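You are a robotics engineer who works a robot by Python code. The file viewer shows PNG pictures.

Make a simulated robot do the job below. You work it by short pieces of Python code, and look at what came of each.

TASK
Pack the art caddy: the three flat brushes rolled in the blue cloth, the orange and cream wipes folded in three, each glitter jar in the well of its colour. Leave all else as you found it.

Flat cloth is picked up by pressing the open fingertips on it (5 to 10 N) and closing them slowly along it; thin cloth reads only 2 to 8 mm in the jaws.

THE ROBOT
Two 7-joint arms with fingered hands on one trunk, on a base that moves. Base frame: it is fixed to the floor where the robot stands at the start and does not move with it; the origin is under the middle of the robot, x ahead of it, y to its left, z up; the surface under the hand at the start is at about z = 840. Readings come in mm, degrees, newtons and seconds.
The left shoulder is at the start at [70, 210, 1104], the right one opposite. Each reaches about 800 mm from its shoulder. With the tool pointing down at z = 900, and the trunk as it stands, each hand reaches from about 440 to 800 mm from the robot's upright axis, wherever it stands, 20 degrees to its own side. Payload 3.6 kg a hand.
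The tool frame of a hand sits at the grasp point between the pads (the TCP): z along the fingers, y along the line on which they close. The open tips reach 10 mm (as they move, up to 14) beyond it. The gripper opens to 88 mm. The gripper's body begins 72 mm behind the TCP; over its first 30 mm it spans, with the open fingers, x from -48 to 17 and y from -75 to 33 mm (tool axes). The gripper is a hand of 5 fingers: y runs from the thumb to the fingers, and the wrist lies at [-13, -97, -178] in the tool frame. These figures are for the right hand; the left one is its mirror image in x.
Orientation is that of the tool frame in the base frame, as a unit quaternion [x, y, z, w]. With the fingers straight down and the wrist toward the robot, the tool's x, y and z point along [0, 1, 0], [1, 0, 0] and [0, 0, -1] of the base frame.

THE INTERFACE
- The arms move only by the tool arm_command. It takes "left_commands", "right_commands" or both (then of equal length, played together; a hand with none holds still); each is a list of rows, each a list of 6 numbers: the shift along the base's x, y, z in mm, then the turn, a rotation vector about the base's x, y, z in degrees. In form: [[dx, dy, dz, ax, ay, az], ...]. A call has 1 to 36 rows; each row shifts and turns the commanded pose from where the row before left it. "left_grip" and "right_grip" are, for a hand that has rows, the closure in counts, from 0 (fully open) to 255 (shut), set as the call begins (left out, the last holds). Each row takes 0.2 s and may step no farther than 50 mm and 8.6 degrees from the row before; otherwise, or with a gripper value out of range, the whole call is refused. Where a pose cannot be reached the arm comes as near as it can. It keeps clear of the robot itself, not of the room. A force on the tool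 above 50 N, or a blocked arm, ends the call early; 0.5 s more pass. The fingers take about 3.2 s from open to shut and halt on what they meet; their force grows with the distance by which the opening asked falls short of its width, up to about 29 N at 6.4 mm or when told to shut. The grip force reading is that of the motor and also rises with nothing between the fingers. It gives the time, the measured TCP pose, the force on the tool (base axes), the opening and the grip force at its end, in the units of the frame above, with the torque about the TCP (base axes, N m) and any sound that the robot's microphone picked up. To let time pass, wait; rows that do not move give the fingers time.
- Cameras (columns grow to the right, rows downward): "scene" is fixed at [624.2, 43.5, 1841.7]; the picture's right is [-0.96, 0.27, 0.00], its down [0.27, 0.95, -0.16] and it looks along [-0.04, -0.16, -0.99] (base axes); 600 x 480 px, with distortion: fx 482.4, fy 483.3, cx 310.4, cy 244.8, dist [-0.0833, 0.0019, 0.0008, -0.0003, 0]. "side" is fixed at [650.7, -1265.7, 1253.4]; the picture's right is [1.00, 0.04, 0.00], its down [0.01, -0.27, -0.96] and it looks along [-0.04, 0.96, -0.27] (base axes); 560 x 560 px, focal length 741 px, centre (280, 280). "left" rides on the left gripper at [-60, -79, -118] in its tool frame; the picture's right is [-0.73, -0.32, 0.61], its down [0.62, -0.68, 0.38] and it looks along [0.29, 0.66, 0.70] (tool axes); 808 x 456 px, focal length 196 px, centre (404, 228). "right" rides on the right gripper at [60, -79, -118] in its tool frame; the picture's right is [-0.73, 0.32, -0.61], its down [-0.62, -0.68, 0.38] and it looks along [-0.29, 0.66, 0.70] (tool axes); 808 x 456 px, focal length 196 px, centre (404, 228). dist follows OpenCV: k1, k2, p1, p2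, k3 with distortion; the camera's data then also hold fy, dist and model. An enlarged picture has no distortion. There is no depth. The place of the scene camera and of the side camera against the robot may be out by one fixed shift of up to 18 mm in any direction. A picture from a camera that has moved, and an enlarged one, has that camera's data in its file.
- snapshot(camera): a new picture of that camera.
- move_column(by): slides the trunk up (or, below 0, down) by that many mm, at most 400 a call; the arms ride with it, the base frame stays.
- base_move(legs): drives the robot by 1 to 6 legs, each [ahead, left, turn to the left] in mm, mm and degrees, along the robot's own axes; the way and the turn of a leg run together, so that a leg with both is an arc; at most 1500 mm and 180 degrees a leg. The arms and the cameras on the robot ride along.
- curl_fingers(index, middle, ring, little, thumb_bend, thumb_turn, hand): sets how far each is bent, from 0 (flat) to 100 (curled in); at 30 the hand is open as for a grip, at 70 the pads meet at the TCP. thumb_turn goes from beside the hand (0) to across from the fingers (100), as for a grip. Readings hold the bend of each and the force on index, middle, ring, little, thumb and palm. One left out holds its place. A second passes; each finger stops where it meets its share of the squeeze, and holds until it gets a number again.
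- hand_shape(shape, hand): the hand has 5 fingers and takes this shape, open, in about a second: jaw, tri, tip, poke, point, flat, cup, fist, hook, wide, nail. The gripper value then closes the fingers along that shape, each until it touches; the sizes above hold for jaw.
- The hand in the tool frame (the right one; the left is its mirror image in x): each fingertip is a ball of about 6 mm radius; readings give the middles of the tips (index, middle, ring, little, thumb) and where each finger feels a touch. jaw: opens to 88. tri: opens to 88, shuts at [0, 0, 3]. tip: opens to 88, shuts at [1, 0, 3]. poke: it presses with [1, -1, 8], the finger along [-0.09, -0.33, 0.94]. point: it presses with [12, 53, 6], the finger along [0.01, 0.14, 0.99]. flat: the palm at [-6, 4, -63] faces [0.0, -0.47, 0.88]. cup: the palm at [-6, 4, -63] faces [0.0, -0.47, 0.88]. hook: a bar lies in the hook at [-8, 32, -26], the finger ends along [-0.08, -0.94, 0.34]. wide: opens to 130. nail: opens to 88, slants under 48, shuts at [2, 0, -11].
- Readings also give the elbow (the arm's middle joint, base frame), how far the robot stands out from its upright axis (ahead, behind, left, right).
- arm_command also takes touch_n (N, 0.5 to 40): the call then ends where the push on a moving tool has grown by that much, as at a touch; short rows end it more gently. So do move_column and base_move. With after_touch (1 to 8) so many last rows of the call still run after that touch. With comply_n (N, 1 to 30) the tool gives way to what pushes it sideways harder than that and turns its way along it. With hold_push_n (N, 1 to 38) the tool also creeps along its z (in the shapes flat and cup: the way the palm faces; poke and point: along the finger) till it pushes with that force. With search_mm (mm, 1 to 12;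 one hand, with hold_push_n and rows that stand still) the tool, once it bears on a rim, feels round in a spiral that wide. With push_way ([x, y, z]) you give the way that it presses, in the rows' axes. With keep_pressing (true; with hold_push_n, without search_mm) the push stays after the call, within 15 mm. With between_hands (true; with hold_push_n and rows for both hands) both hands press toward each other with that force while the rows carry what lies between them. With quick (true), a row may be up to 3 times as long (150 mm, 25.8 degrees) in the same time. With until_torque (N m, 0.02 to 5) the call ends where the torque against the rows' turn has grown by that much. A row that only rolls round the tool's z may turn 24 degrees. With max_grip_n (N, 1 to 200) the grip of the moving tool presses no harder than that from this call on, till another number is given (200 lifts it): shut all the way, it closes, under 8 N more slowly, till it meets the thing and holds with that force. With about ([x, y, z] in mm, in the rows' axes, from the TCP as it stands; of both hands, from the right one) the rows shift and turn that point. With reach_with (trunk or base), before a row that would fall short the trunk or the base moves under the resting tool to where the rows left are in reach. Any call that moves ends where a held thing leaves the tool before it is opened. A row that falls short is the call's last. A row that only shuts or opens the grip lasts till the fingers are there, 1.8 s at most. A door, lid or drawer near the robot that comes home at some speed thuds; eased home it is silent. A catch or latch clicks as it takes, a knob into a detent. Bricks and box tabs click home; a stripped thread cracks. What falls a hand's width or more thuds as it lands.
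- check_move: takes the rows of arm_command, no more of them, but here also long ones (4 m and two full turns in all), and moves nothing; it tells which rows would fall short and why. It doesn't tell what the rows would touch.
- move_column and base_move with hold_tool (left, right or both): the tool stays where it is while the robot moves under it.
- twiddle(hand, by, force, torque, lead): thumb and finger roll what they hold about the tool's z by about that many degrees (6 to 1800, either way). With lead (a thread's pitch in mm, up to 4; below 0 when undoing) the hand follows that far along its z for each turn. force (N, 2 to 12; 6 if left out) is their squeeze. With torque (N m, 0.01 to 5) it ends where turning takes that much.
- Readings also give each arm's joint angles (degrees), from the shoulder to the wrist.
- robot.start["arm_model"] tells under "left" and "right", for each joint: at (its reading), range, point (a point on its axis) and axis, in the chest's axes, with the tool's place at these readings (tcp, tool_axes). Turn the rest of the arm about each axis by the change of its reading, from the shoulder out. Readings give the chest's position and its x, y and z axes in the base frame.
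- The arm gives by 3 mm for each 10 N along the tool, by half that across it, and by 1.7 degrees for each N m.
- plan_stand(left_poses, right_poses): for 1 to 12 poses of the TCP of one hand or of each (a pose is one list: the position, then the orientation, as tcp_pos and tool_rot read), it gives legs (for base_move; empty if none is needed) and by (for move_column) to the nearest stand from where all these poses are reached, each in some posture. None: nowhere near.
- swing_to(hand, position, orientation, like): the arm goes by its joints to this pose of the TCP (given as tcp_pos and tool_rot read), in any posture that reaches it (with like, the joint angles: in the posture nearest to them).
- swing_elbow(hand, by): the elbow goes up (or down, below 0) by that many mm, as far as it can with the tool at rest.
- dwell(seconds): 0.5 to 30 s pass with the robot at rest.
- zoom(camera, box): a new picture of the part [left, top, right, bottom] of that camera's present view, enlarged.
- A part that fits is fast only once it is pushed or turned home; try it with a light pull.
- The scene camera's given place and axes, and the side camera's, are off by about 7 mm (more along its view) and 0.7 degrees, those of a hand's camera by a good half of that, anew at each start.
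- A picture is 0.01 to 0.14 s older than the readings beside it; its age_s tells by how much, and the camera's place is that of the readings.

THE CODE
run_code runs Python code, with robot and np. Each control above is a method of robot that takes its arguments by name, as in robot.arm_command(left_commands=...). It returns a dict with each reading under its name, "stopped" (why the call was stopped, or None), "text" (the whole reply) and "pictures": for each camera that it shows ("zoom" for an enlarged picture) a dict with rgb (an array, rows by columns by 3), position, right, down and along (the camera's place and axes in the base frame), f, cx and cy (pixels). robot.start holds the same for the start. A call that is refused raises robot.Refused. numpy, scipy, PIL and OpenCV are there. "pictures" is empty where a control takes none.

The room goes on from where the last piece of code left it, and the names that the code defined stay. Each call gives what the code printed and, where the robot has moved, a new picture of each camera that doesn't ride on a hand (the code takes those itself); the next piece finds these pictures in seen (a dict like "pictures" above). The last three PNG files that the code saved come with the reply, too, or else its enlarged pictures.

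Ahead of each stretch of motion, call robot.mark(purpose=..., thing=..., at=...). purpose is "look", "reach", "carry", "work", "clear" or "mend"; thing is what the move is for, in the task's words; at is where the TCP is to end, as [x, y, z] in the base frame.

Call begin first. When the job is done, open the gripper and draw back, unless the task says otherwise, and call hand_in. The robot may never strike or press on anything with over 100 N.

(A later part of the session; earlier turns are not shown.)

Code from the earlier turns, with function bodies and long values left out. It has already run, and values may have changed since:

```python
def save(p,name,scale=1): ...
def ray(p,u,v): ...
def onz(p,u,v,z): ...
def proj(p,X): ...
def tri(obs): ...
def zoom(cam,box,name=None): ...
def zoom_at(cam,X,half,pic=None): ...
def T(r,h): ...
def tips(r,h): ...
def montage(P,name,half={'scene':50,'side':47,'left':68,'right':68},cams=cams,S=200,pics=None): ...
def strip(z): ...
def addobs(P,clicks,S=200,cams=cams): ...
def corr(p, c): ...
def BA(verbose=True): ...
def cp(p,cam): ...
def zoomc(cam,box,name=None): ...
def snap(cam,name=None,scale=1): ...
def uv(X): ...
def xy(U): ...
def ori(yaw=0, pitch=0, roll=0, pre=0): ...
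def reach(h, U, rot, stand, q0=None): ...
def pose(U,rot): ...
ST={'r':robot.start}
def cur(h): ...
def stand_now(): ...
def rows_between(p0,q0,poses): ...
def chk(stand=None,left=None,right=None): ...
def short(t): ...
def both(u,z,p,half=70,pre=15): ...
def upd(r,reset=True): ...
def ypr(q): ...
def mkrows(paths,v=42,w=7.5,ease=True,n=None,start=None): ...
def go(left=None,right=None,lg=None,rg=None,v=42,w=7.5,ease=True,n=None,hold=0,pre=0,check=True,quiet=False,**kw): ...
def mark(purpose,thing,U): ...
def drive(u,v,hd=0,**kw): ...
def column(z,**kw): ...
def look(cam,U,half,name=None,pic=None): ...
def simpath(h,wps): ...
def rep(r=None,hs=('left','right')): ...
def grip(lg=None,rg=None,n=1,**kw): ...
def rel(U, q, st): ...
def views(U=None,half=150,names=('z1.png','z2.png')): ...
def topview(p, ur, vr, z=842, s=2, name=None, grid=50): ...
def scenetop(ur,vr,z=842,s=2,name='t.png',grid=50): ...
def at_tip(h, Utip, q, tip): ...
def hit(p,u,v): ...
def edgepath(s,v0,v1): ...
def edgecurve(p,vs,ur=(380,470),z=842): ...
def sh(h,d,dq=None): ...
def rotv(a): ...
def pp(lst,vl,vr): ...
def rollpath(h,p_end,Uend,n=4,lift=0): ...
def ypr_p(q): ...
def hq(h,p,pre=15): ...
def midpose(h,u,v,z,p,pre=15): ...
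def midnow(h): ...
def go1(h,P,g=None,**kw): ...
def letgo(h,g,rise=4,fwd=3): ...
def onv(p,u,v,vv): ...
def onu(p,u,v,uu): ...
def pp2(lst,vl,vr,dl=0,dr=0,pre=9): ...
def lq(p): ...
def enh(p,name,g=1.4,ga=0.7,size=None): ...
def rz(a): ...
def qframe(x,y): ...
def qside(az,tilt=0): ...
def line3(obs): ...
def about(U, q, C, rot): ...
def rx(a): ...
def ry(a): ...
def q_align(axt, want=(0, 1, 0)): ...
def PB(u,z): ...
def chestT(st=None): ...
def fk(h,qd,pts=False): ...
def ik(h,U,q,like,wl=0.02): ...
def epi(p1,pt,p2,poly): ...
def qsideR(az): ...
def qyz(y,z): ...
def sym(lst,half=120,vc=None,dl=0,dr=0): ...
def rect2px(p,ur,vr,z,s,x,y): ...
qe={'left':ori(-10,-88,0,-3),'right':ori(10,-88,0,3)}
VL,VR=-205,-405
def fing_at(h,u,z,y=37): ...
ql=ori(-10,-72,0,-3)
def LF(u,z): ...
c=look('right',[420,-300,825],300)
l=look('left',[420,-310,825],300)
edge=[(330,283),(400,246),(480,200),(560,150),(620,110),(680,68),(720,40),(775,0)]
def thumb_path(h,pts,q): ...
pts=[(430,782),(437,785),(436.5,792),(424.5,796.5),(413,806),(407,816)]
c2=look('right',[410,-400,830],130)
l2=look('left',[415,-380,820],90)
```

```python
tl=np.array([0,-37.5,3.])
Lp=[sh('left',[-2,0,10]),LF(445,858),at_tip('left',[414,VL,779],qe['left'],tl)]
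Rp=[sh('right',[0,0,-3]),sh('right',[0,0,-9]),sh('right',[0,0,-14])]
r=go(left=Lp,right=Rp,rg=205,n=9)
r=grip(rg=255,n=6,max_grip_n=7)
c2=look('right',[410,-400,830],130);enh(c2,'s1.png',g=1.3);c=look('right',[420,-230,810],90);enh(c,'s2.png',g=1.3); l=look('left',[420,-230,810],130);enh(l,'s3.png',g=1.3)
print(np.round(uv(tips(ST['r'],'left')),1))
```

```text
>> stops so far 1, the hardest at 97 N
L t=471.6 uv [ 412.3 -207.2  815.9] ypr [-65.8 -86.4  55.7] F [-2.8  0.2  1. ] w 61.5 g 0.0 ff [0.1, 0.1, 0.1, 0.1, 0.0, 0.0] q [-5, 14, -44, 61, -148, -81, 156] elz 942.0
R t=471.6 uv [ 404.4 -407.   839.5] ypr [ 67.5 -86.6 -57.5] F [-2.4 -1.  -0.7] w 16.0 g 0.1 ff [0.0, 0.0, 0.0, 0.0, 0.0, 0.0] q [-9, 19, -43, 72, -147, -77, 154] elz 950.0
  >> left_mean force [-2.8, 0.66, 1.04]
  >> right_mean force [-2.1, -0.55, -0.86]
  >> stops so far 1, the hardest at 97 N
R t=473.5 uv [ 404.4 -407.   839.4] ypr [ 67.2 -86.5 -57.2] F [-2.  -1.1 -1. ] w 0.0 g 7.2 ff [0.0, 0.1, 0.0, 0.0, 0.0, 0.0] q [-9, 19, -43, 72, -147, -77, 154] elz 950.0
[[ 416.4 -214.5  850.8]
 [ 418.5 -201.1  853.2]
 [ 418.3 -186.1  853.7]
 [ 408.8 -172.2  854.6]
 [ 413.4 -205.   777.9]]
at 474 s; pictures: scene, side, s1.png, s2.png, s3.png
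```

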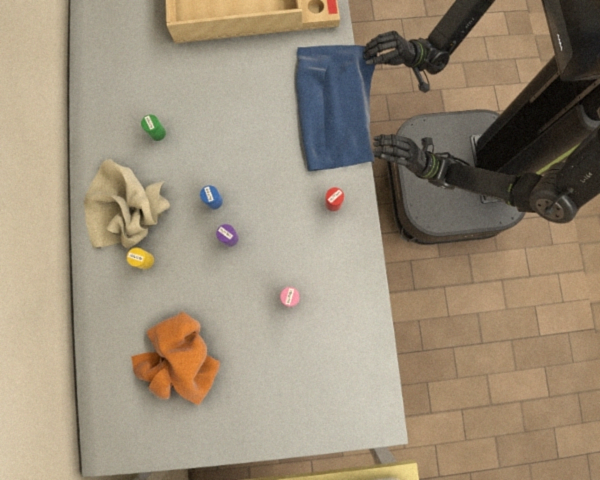

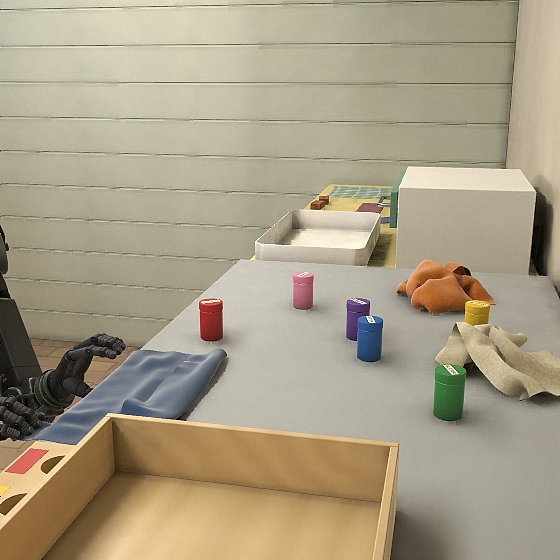

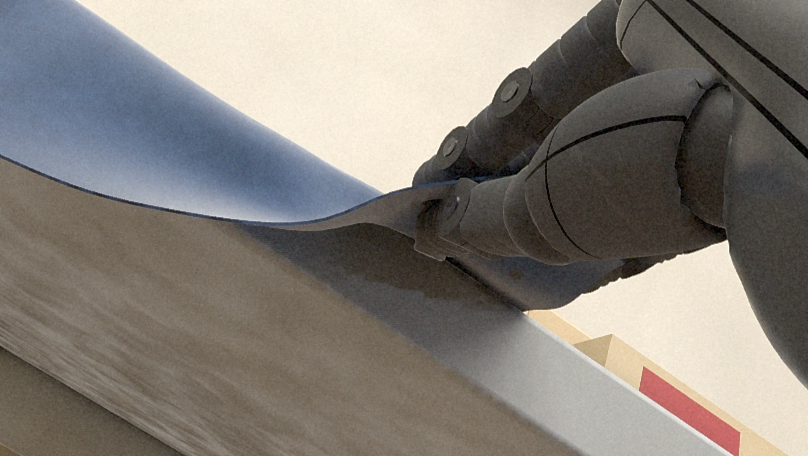

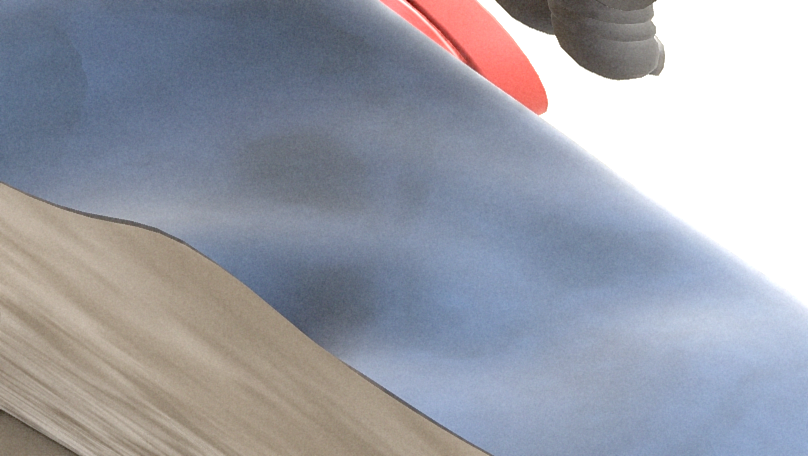

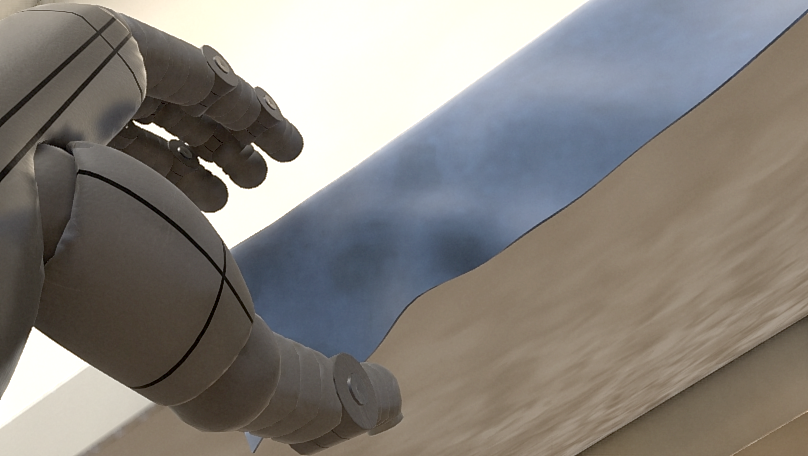

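```python
edge=[(330,400),(367,360),(395,322),(418,295),(480,266),(530,230),(580,197),(660,135)]
pts=[]
for pt in [(5,185),(70,208),(160,230),(250,288),(345,362),(480,448)]: print(pt,epi(c,pt,l,edge))
print([onu(l,*p,426) for p in edge[:4]])
```

```text
(5, 185) (0.007971453883771884, array([ 420.9, -206.3,  788.4]), array([367., 360.]))
(70, 208) (0.002247067470394765, array([ 423.1, -209.2,  790.5]), array([376.8, 346.7]))
(160, 230) (0.010155871285729175, array([ 415.1, -224.3,  792. ]), array([415.7, 297.7]))
(250, 288) (0.010799373661036837, array([ 448.3, -203.2,  799.8]), array([376.8, 346.7]))
(345, 362) (0.0026171964287243503, array([ 416.6, -248.1,  790.9]), array([510. , 244.4]))
(480, 448) (0.008659317202792564, array([ 413.2, -268.7,  790. ]), array([592. , 187.7]))
[array([ 426. , -192.3,  787.1]), array([ 426. , -204.9,  790.2]), array([ 426. , -215.4,  794.2]), array([ 426. , -223.6,  796.6])]
at 474 s; pictures: none, as the robot has not moved
```

```python
pts=[(430,777),(436,779.5),(435.5,787),(423,792.5),(410.5,802.5),(404,814)]
mark('reach','blue cloth: near edge',[404,-207,838])
r=go(left=thumb_path('left',pts,qe['left']),v=6,hold=1)
l=look('left',[410,-210,830],130);enh(l,'s3.png',g=1.3); t=scenetop((360,620),(-480,-130),835,2.4,'s1.png')
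```

```text
>> stops so far 1, the hardest at 97 N
L t=476.8 uv [ 403.2 -206.8  851.1] ypr [-64.6 -86.4  54.5] F [-2.8 -0.3  0.4] w 61.5 g 0.0 ff [0.1, 0.1, 0.0, 0.1, 0.0, 0.0] q [-10, 18, -43, 76, -148, -74, 151] elz 949.0
at 477 s; pictures: scene, side, s3.png, s1.png
```

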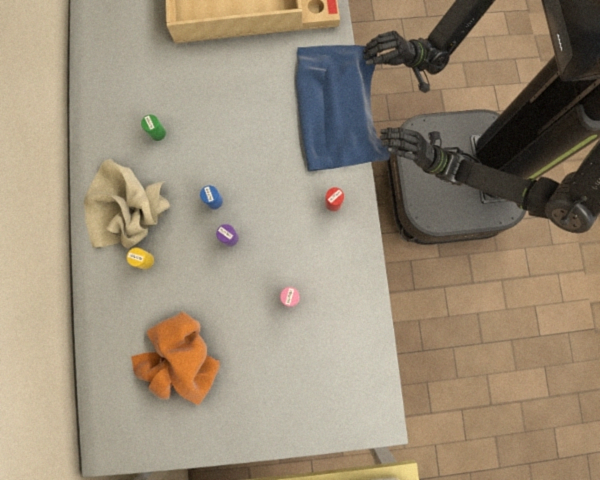

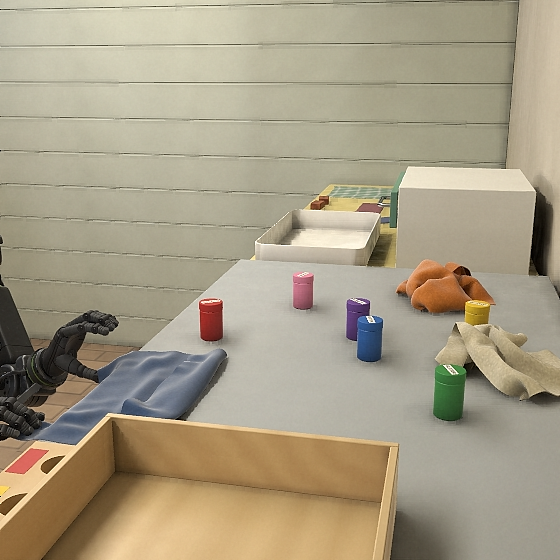

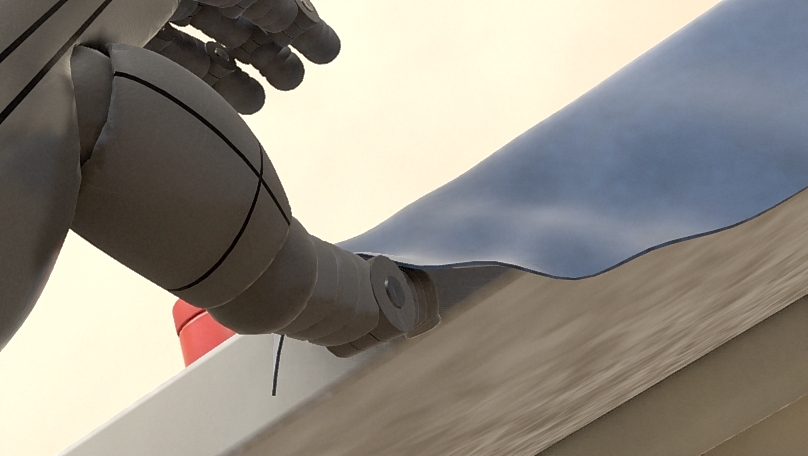

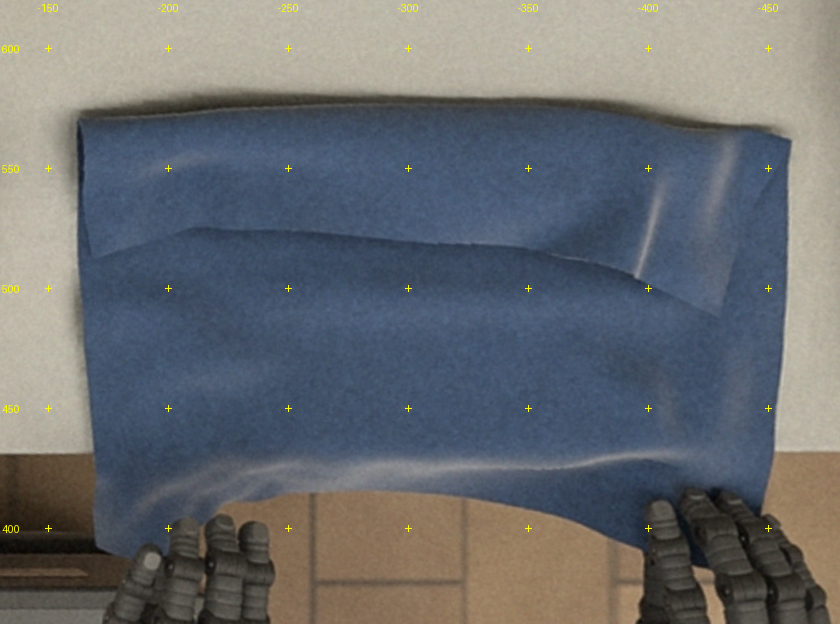

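```python
r=go(left=[sh('left',[0,0,-12])],lg=205,n=8,quiet=True)
r=grip(lg=255,n=6,max_grip_n=7)
l=look('left',[410,-210,830],130);enh(l,'s3.png',g=1.3)
VL,VR=-206,-408
def both(lst,pre=10):
    return dict(left=[at_tip('left',[u,VL,z],ori(-pre,p),[0,0,3]) for u,z,p in lst],right=[at_tip('right',[u,VR,z],ori(pre,p),[0,0,3]) for u,z,p in lst])
S=both([(416,885,-72),(452,935,-48),(512,968,-22),(570,958,0),(615,912,14),(634,868,24)])
print(midnow('left'),midnow('right'),short(chk(**S)))
```

```text
>> left_mean force [-2.92, 0.4, 0.85]
  >> right_mean force [-2.11, -0.53, -0.86]
  >> stops so far 1, the hardest at 97 N
L t=481.4 uv [ 403.1 -206.9  839.3] ypr [-64.6 -86.4  54.5] F [-2.9 -0.1  0.6] w 0.0 g 6.8 ff [0.0, 0.0, 0.0, 0.0, 0.0, 0.0] q [-9, 17, -44, 72, -148, -77, 152] elz 947.0
[ 406.1 -207.4  839.2] [ 407.3 -406.5  839.3] every row is in reach
at 481 s; pictures: scene, side, s3.png
```

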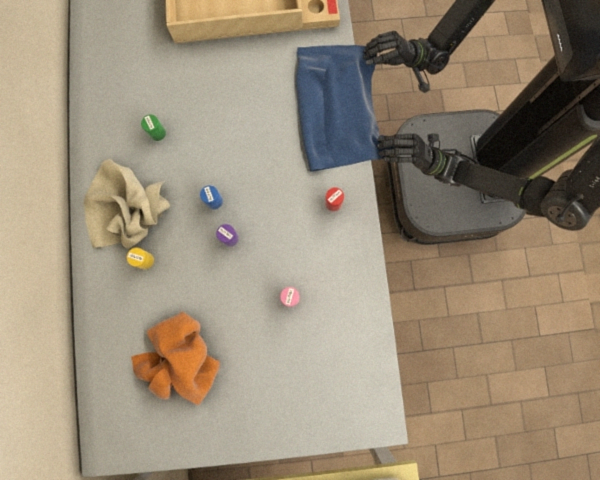

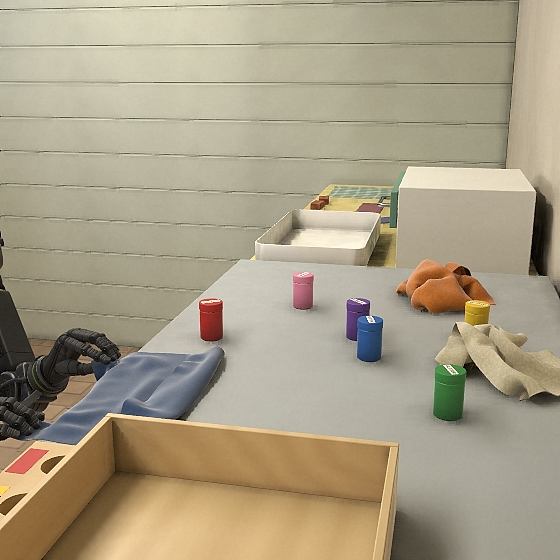

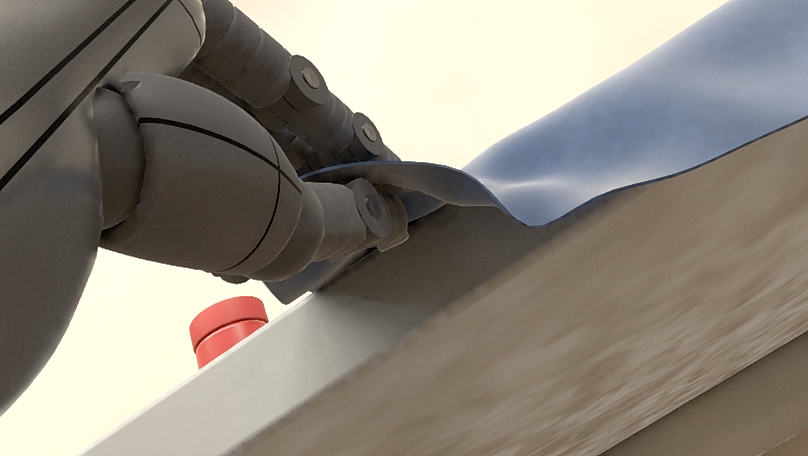

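```python
VL,VR=-203,-410
S=both([(416,885,-72),(452,935,-48),(500,963,-25),(535,968,-12)])
mark('work','blue cloth: roll the tail over the brushes',[634,-410,868])
r=go(**S,lg=255,rg=255,max_grip_n=12,v=18,w=6,hold=1)
t=scenetop((440,660),(-480,-130),855,2.4,'s1.png'); b=look('side',[545,-340,890],90);enh(b,'s3.png',g=1.3); c=snap('right');enh(c,'s2.png',g=1.2)
```

```text
>> stops so far 1, the hardest at 97 N
L t=485.4 uv [ 534.5 -203.1  970.4] ypr [-10. -12.   0.] F [-0.1 -0.9 -1.2] w 0.0 g 12.1 ff [0.0, 0.0, 0.0, 0.0, 0.1, 0.0] q [27, 28, -40, 120, 11, -80, 40] elz 1007.0
R t=485.4 uv [ 534.3 -410.3  971.5] ypr [  9.6 -12.4   0.1] F [ 0.2  0.3 -0.3] w 0.0 g 12.2 ff [0.0, 0.0, 0.0, 0.0, 0.0, 0.1] q [24, 28, -35, 122, 12, -80, 36] elz 999.0
at 485 s; pictures: scene, side, s1.png, s3.png, s2.png
```

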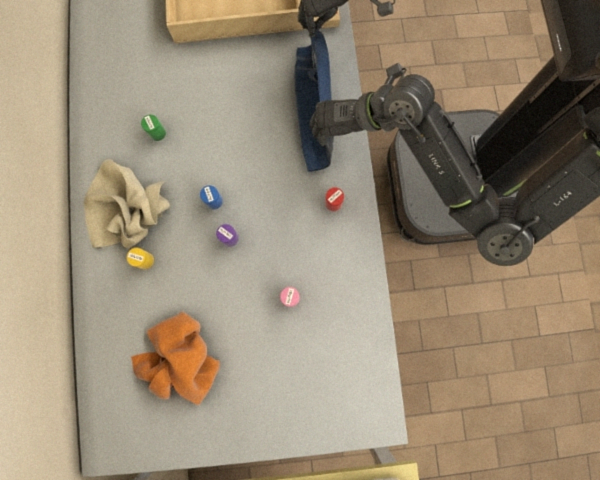

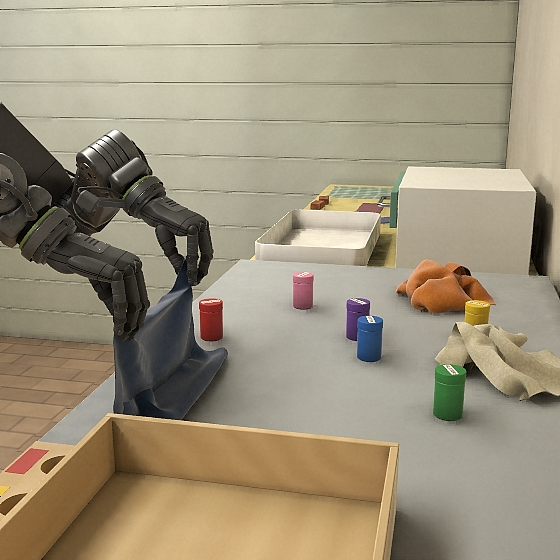

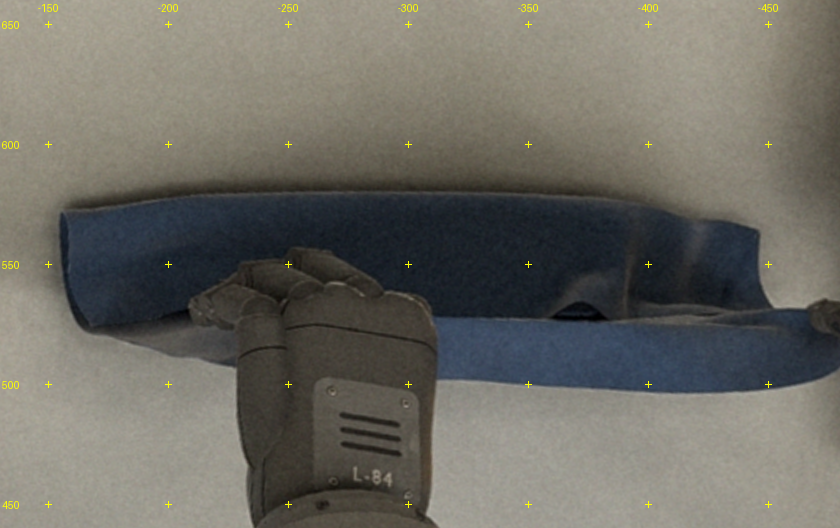

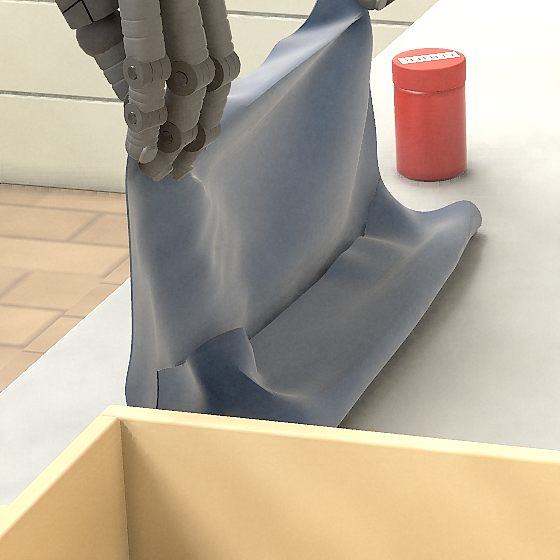

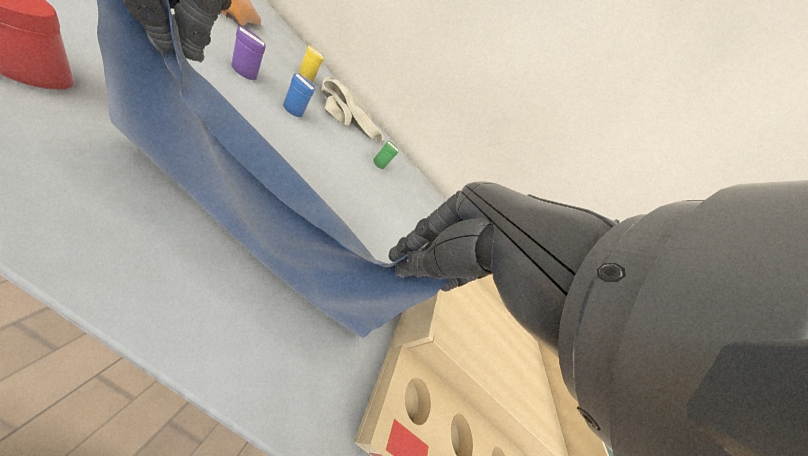

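```python
VL,VR=-202,-412
S=both([(575,958,3),(618,915,18),(638,866,30)])
r=go(**S,v=16,w=6,hold=2)
t=scenetop((460,720),(-480,-130),855,2.4,'s1.png'); b=look('side',[585,-340,870],90);enh(b,'s3.png',g=1.3); c=snap('right');enh(c,'s2.png',g=1.2)
```

```text
>> left_mean force [-0.96, -2.13, 0.49]
  >> right_mean force [-0.01, 1.87, 1.04]
  >> stops so far 1, the hardest at 97 N
L t=488.5 uv [ 641.8 -203.3  867.5] ypr [-10.1  30.1  -0.1] F [-0.9 -2.3  0.9] w 0.0 g 12.4 ff [0.0, 0.1, 0.1, 0.0, 0.0, 0.0] q [69, 4, -76, 30, 67, -71, 16] elz 1143.0
R t=488.5 uv [ 641.1 -411.2  868.3] ypr [10.2 29.7  0.2] F [-0.4  1.9  1.6] w 0.0 g 12.1 ff [0.0, 0.0, 0.0, 0.0, 0.1, 0.0] q [68, 8, -74, 35, 65, -72, 16] elz 1138.0
at 488 s; pictures: scene, side, s1.png, s3.png, s2.png
```

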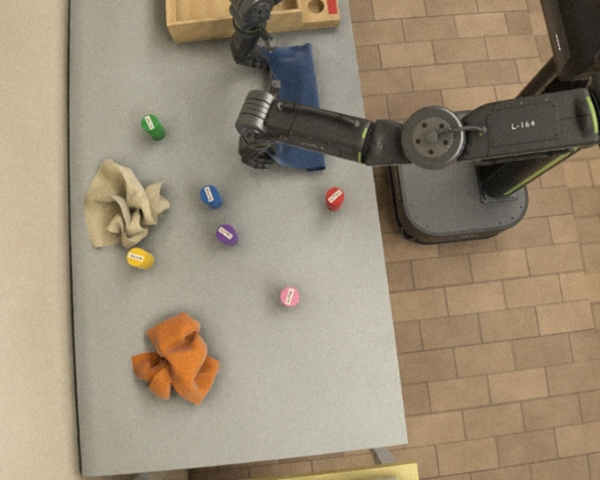

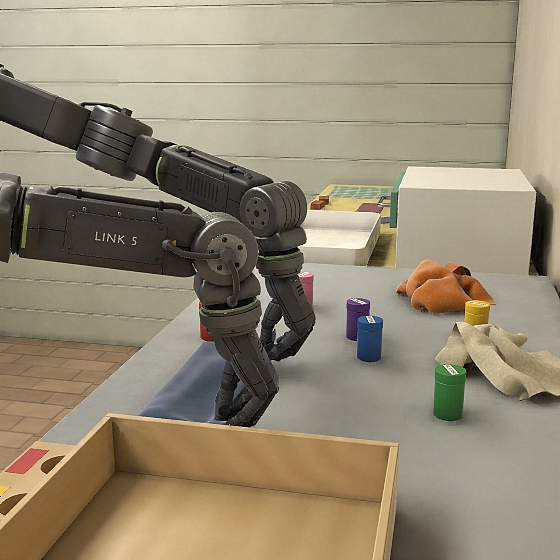

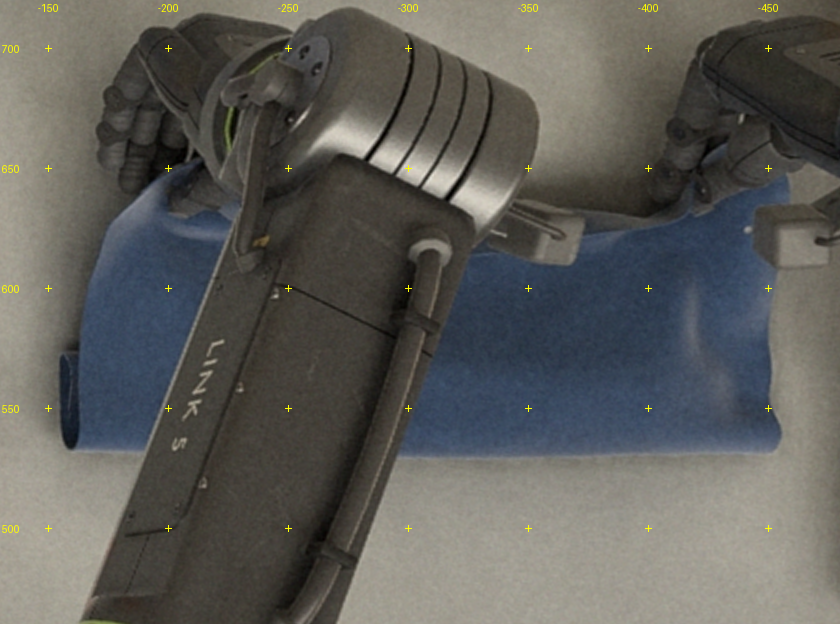

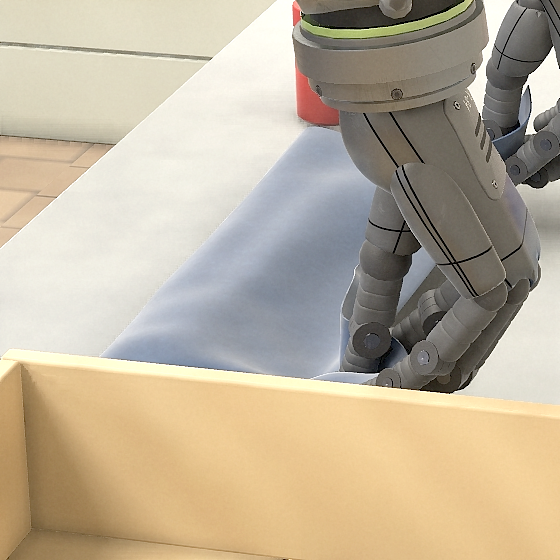

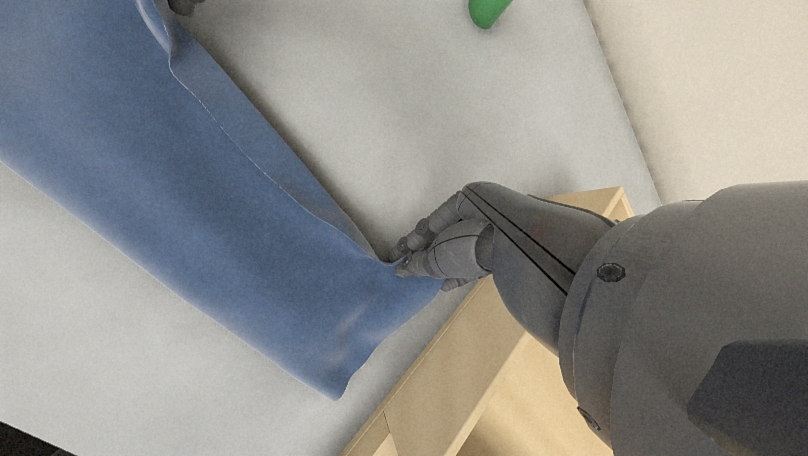

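```python
mark('clear','blue cloth: tail',[660,-405,890])
r=go(left=[sh('left',[1,-5,-3])],right=[sh('right',[1,5,-3])],n=2,quiet=True)
r=grip(lg=200,rg=200,n=1)
S=dict(left=[(np.array([662,-215,868.]),ori(-10,26)),(np.array([655,-215,905.]),ori(-10,8))],right=[(np.array([662,-400,868.]),ori(10,26)),(np.array([655,-400,905.]),ori(10,8))])
r=go(**S,v=14,w=5,hold=2)
b=look('side',[585,-340,870],90);enh(b,'s3.png',g=1.3); c=snap('right');enh(c,'s2.png',g=1.2); l=snap('left');enh(l,'s1.png',g=1.2)
```

```text
>> left_mean force [-0.84, -0.49, 0.58]
  >> right_mean force [-0.6, 0.09, 0.94]
  >> stops so far 1, the hardest at 97 N
L t=491.4 uv [ 643.1 -207.6  863.7] ypr [-10.1  30.2  -0.2] F [-0.6 -0.6  0.6] w 19.4 g 0.0 ff [0.1, 0.0, 0.0, 0.0, 0.0, 0.0] q [69, 2, -75, 26, 67, -70, 14] elz 1143.0
R t=491.4 uv [ 640.5 -407.2  865.7] ypr [10.  29.7  0. ] F [-0.5  0.4  1.2] w 20.1 g 0.1 ff [0.1, 0.0, 0.0, 0.0, 0.0, 0.0] q [68, 7, -74, 34, 64, -72, 17] elz 1137.0
Traceback (most recent call last):
  File "code174", line 5, in <module>
    r=go(**S,v=14,w=5,hold=2)
  File "code14", line 56, in go
    if 'every row is in reach' not in t: raise RuntimeError(t)
                                         ^^^^^^^^^^^^^^^^^^^^^
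RuntimeError: left hand would fall short: row 2 (row 2: the arm is stretched; short by 8.0 mm and 1.0 degrees; another posture of the arm reaches the last pose; with reach_with the robot looks for a place from which the rows are in reach)
left fingertips at the last pose, as now bent (base frame): [[618.0, -337.0, 899.0], [623.0, -324.0, 899.0], [628.0, -311.0, 902.0], [637.0, -300.0, 912.0], [590.0, -322.0, 904.0]]
right fingertips at the last pose, as now bent (base frame): [[589.0, -504.0, 900.0], [589.0, -518.0, 900.0], [589.0, -532.0, 903.0], [593.0, -545.0, 913.0], [558.0, -509.0, 906.0]]
at 491 s; pictures: scene, side
```

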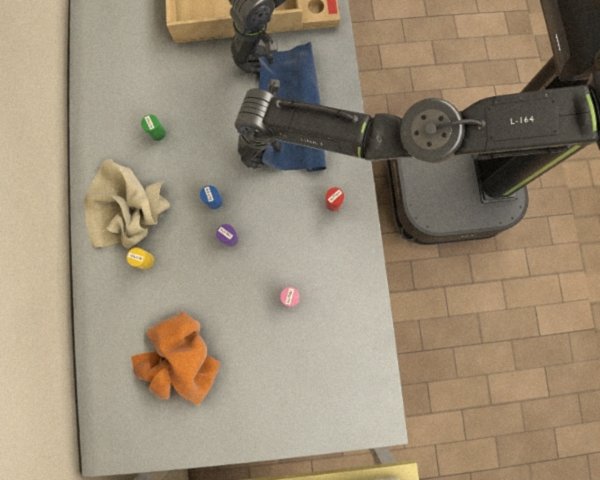

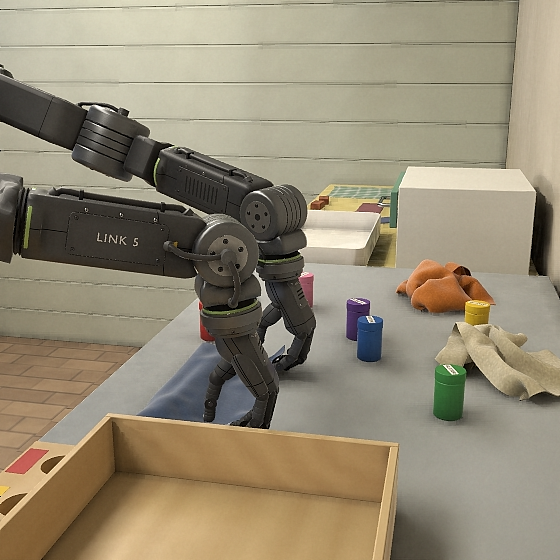

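```python
S=dict(left=[(np.array([660,-215,861.]),ori(-10,12)),(np.array([680,-218,862.]),ori(-10,0)),(np.array([672,-218,895.]),ori(-10,-5))],right=[(np.array([660,-400,861.]),ori(10,12)),(np.array([680,-398,862.]),ori(10,0)),(np.array([672,-398,895.]),ori(10,-5))])
r=go(**S,v=13,w=5,hold=2)
b=look('side',[585,-340,870],90);enh(b,'s3.png',g=1.3); c=snap('right');enh(c,'s2.png',g=1.2); l=snap('left');enh(l,'s1.png',g=1.2)
```

```text
>> left_mean force [-0.06, 0.09, -0.37]
  >> right_mean force [0.32, -0.36, -0.54]
  >> stops so far 1, the hardest at 97 N
L t=495.3 uv [ 672.7 -217.8  893.6] ypr [-9.9 -5.  -0. ] F [-0.2  0.3 -0.4] w 19.4 g 0.1 ff [0.0, 0.0, 0.0, 0.0, 0.1, 0.0] q [63, 24, -80, 73, 34, -51, 52] elz 1117.0
R t=495.3 uv [ 672.5 -397.7  895.2] ypr [10.  -5.3 -0.1] F [ 0.5 -0.4 -0.6] w 20.1 g 0.0 ff [0.0, 0.0, 0.1, 0.1, 0.0, 0.0] q [61, 26, -76, 75, 34, -51, 49] elz 1112.0
at 495 s; pictures: scene, side, s3.png, s2.png, s1.png
```

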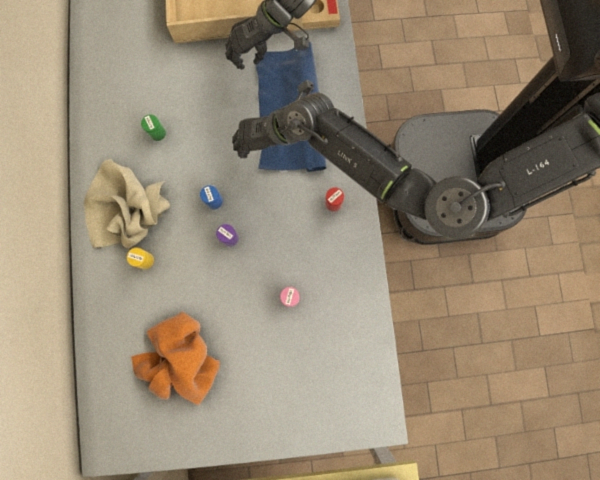

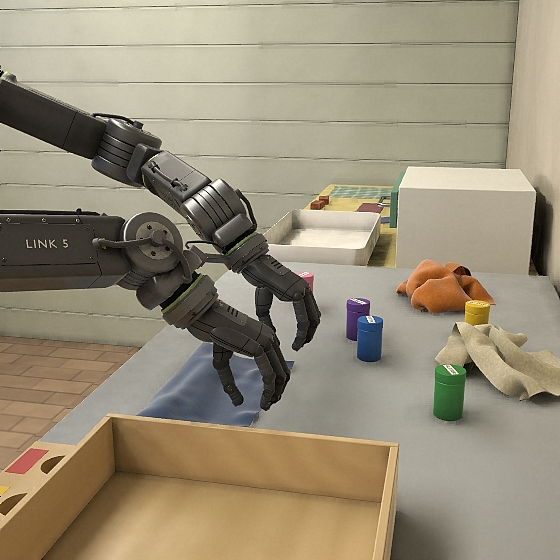

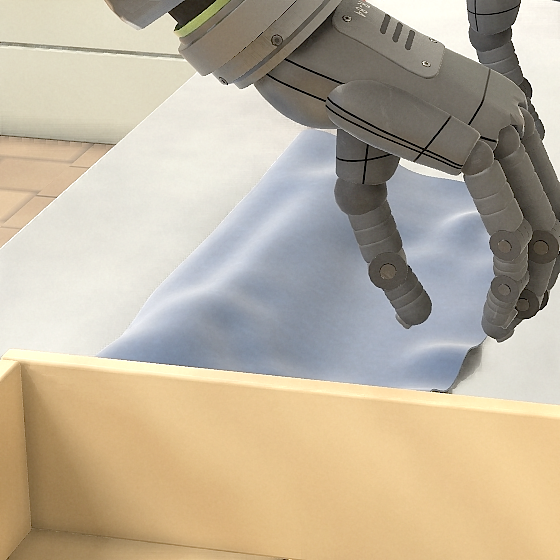

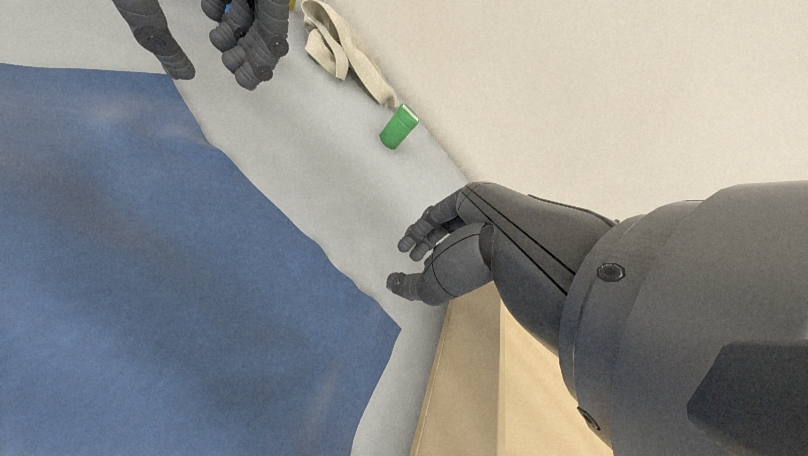

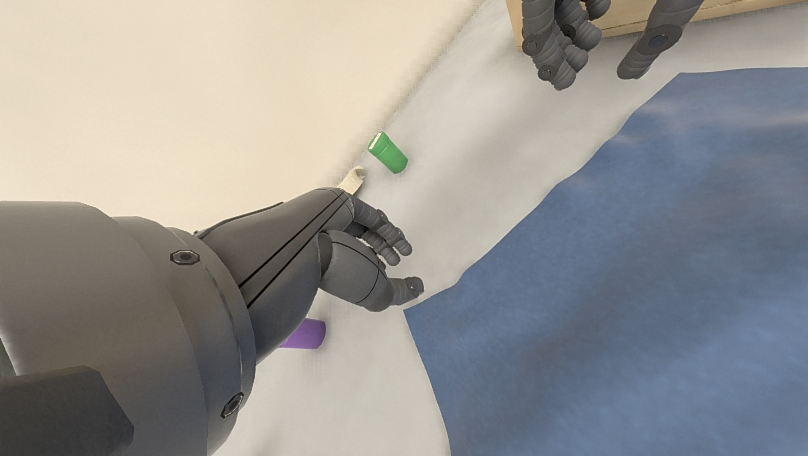

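```python
t=scenetop((460,720),(-480,-130),852,2.4,'s1.png')
topview(c,(460,720),(-480,-130),852,2.4,'s2.png')
for vl,vr,pre in [(-250,-378,16),(-245,-380,14),(-240,-382,12),(-238,-388,12)]:
    S=dict(left=[(np.array([556,vl,z]),ori(-pre,0)) for z in (890,852)],right=[(np.array([556,vr,z]),ori(pre,0)) for z in (890,852)])
    print(vl,vr,pre,short(chk(**S))[:150])
st=[115,-690,0,stand_now()[3]]
S=dict(left=[(np.array([u,-620,z]),ori(-13,0)) for u,z in ((660,1000),(690,915),(775,860))],right=[(np.array([u,-760,z]),ori(13,0)) for u,z in ((660,1000),(690,915),(775,860))])
print(short(chk(st,**S)))
```

```text
-250 -378 16 every row is in reach
-245 -380 14 every row is in reach
-240 -382 12 every row is in reach
-238 -388 12 every row is in reach
every row is in reach
at 495 s; pictures: scene, side, s1.png, s2.png
```

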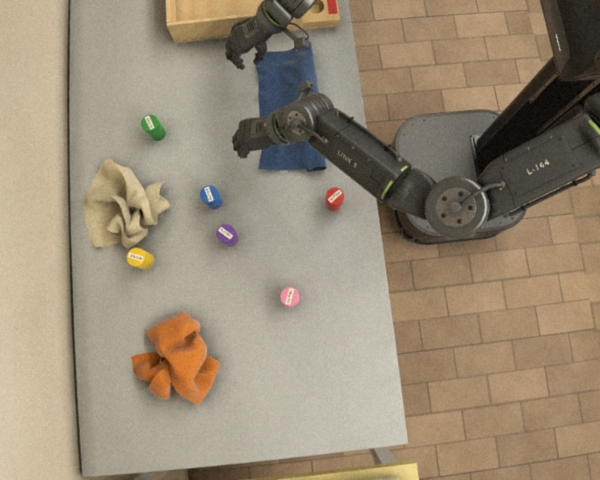

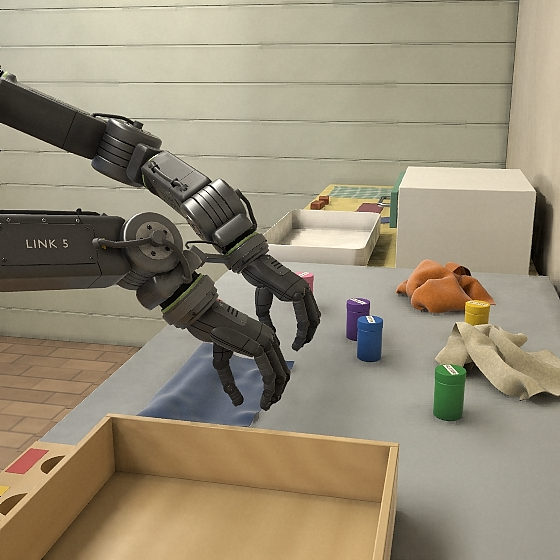

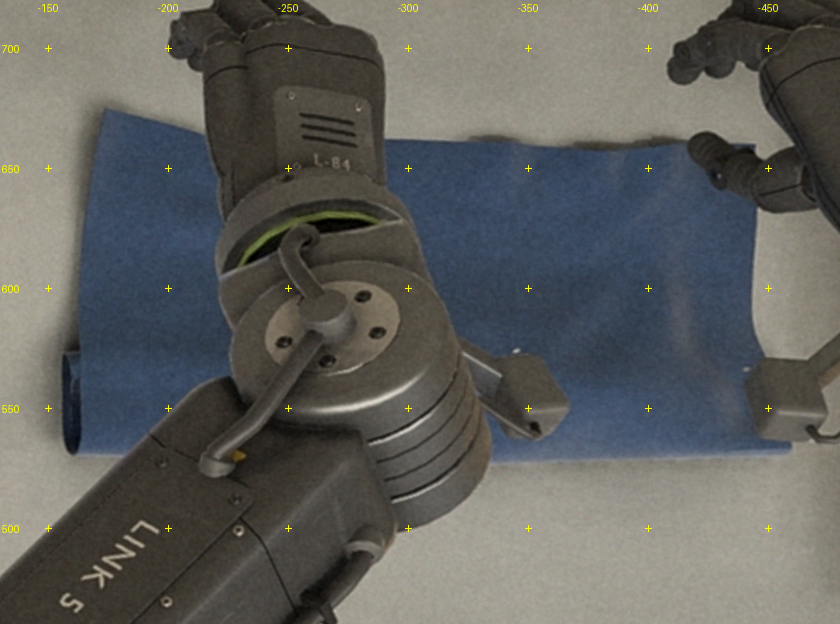

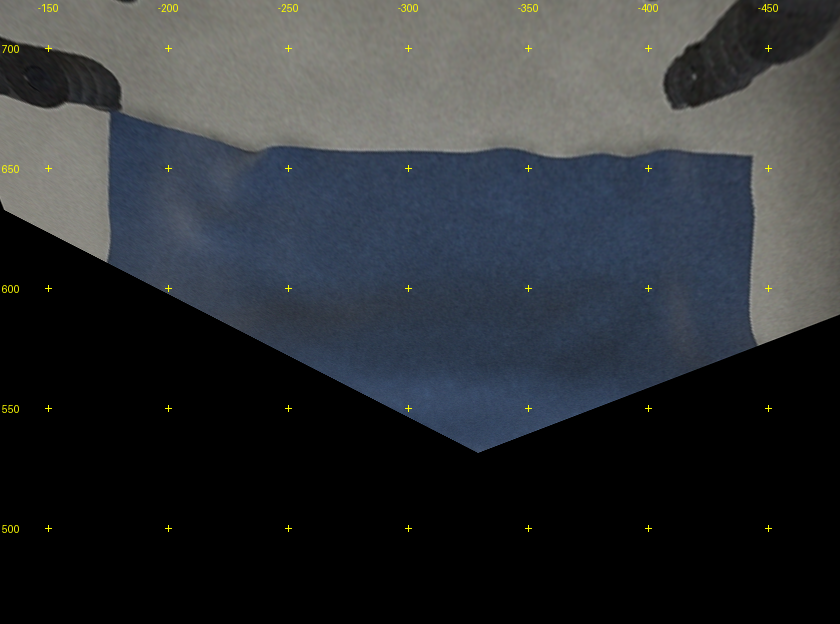

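```python
VL,VR=-248,-378
def B2(lst,pre=14): return dict(left=[(np.array([u,VL,z],float),ori(-pre,p)) for u,z,p in lst],right=[(np.array([u,VR,z],float),ori(pre,p)) for u,z,p in lst])
mark('reach','blue cloth roll with the three flat brushes',[556,VR,851])
r=go(**B2([(600,900,-2),(557,888,0),(556,866,0)]),lg=68,rg=68,v=22,hold=1)
for h in('left','right'): print(np.round(uv(tips(ST['r'],h)),1).tolist())
b=look('side',[560,-340,870],80);enh(b,'s3.png',g=1.3); c=snap('right');enh(c,'s2.png',g=1.2); l=snap('left');enh(l,'s1.png',g=1.2)
```

```text
>> stops so far 1, the hardest at 97 N
L t=497.5 uv [ 556.4 -247.6  865.2] ypr [-14.    0.2  -0. ] F [ 0.  -0.2 -0.1] w 64.9 g 0.1 ff [0.0, 0.1, 0.1, 0.0, 0.0, 0.0] q [56, 30, -83, 96, 28, -63, 62] elz 1093.0
R t=497.5 uv [ 555.6 -377.6  866. ] ypr [13.7 -0.4 -0.1] F [0.1 0.  0. ] w 65.6 g 0.1 ff [0.1, 0.0, 0.0, 0.0, 0.0, 0.1] q [54, 34, -79, 99, 27, -62, 59] elz 1090.0
[[591.7, -261.8, 861.9], [595.7, -247.4, 862.1], [599.5, -234.6, 864.5], [602.8, -221.8, 877.2], [519.2, -238.2, 862.2]]
[[591.3, -363.7, 862.8], [594.2, -377.6, 862.8], [598.1, -390.8, 866.8], [601.9, -403.2, 877.9], [517.9, -386.9, 863.0]]
at 498 s; pictures: scene, side, s3.png, s2.png, s1.png
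```

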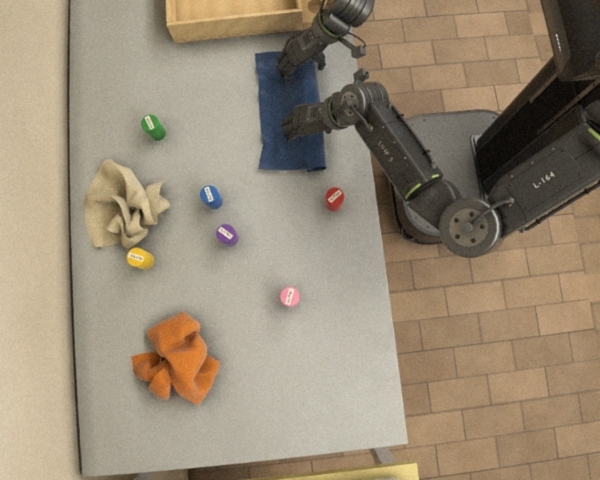

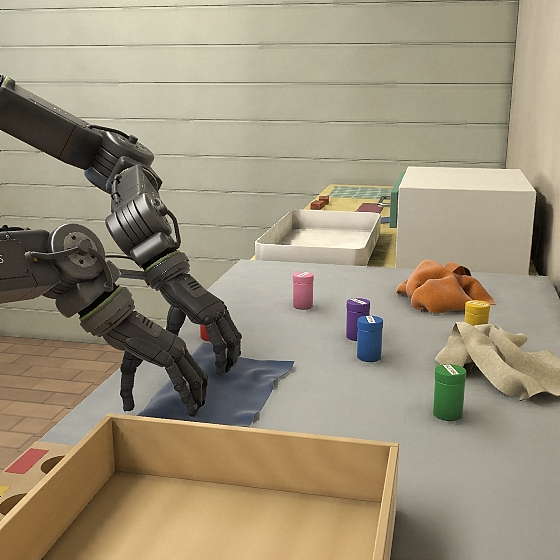

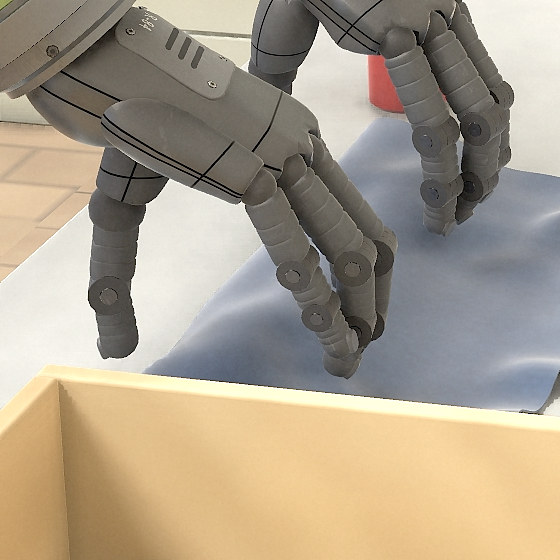

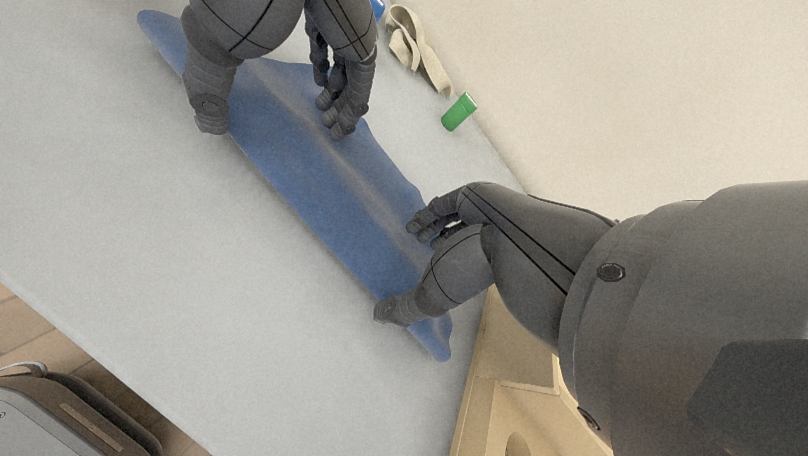

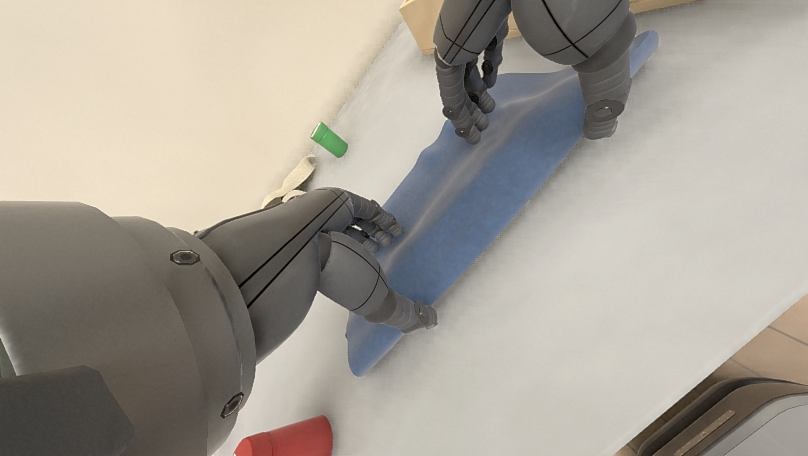

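```python
r=go(**B2([(556,851.3,0)]),v=4,ease=False,touch_n=4)
r=grip(lg=255,rg=255,n=8,max_grip_n=7)
for h in('left','right'): print(np.round(uv(tips(ST['r'],h)),1).tolist())
b=look('side',[560,-340,870],80);enh(b,'s3.png',g=1.3); c=snap('right');enh(c,'s2.png',g=1.2); t=scenetop((460,720),(-480,-130),852,2.4,'s1.png')
```

```text
>> stops so far 1, the hardest at 97 N
L t=498.9 uv [ 556.7 -247.8  850.5] ypr [-14.    0.2  -0. ] F [-0.3 -0.1  0.6] w 64.9 g 0.1 ff [0.0, 0.0, 0.0, 0.0, 0.0, 0.1] q [55, 29, -83, 94, 26, -61, 62] elz 1087.0
R t=498.9 uv [ 556.  -377.4  851.4] ypr [13.7 -0.4  0.1] F [ 0.7 -0.2  0.6] w 65.6 g 0.0 ff [0.0, 0.0, 0.0, 0.0, 0.0, 0.1] q [52, 34, -80, 97, 26, -60, 59] elz 1083.0
  >> left_mean force [0.09, -1.26, 1.67]
  >> left_touch [None, None, None, None, [-0.8, -28.7, 2.7]]
  >> right_mean force [0.93, 1.16, 2.03]
  >> right_touch [None, None, None, None, [-0.1, -26.9, 0.3]]
  >> stops so far 1, the hardest at 97 N
L t=503.0 uv [ 556.5 -248.2  850.8] ypr [-14.    0.2  -0. ] F [ 0.1 -2.3  1.7] w 26.2 g 7.3 ff [0.1, 0.0, 0.1, 0.0, 8.8, 0.0] q [55, 29, -83, 94, 26, -61, 62] elz 1087.0
R t=503.0 uv [ 556.1 -377.2  851.8] ypr [13.7 -0.4 -0.1] F [0.3 2.3 2.5] w 33.3 g 7.2 ff [0.1, 0.1, 0.1, 0.1, 1.3, 0.0] q [52, 34, -80, 97, 26, -60, 59] elz 1083.0
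[[571.3, -256.5, 847.4], [569.3, -241.3, 846.2], [570.2, -227.4, 849.2], [572.6, -215.2, 860.4], [523.5, -242.8, 847.7]]
[[573.9, -367.4, 847.5], [574.3, -381.8, 848.6], [574.6, -396.5, 852.0], [599.4, -403.8, 862.0], [526.0, -384.3, 848.3]]
at 503 s; pictures: scene, side, s3.png, s2.png, s1.png
```

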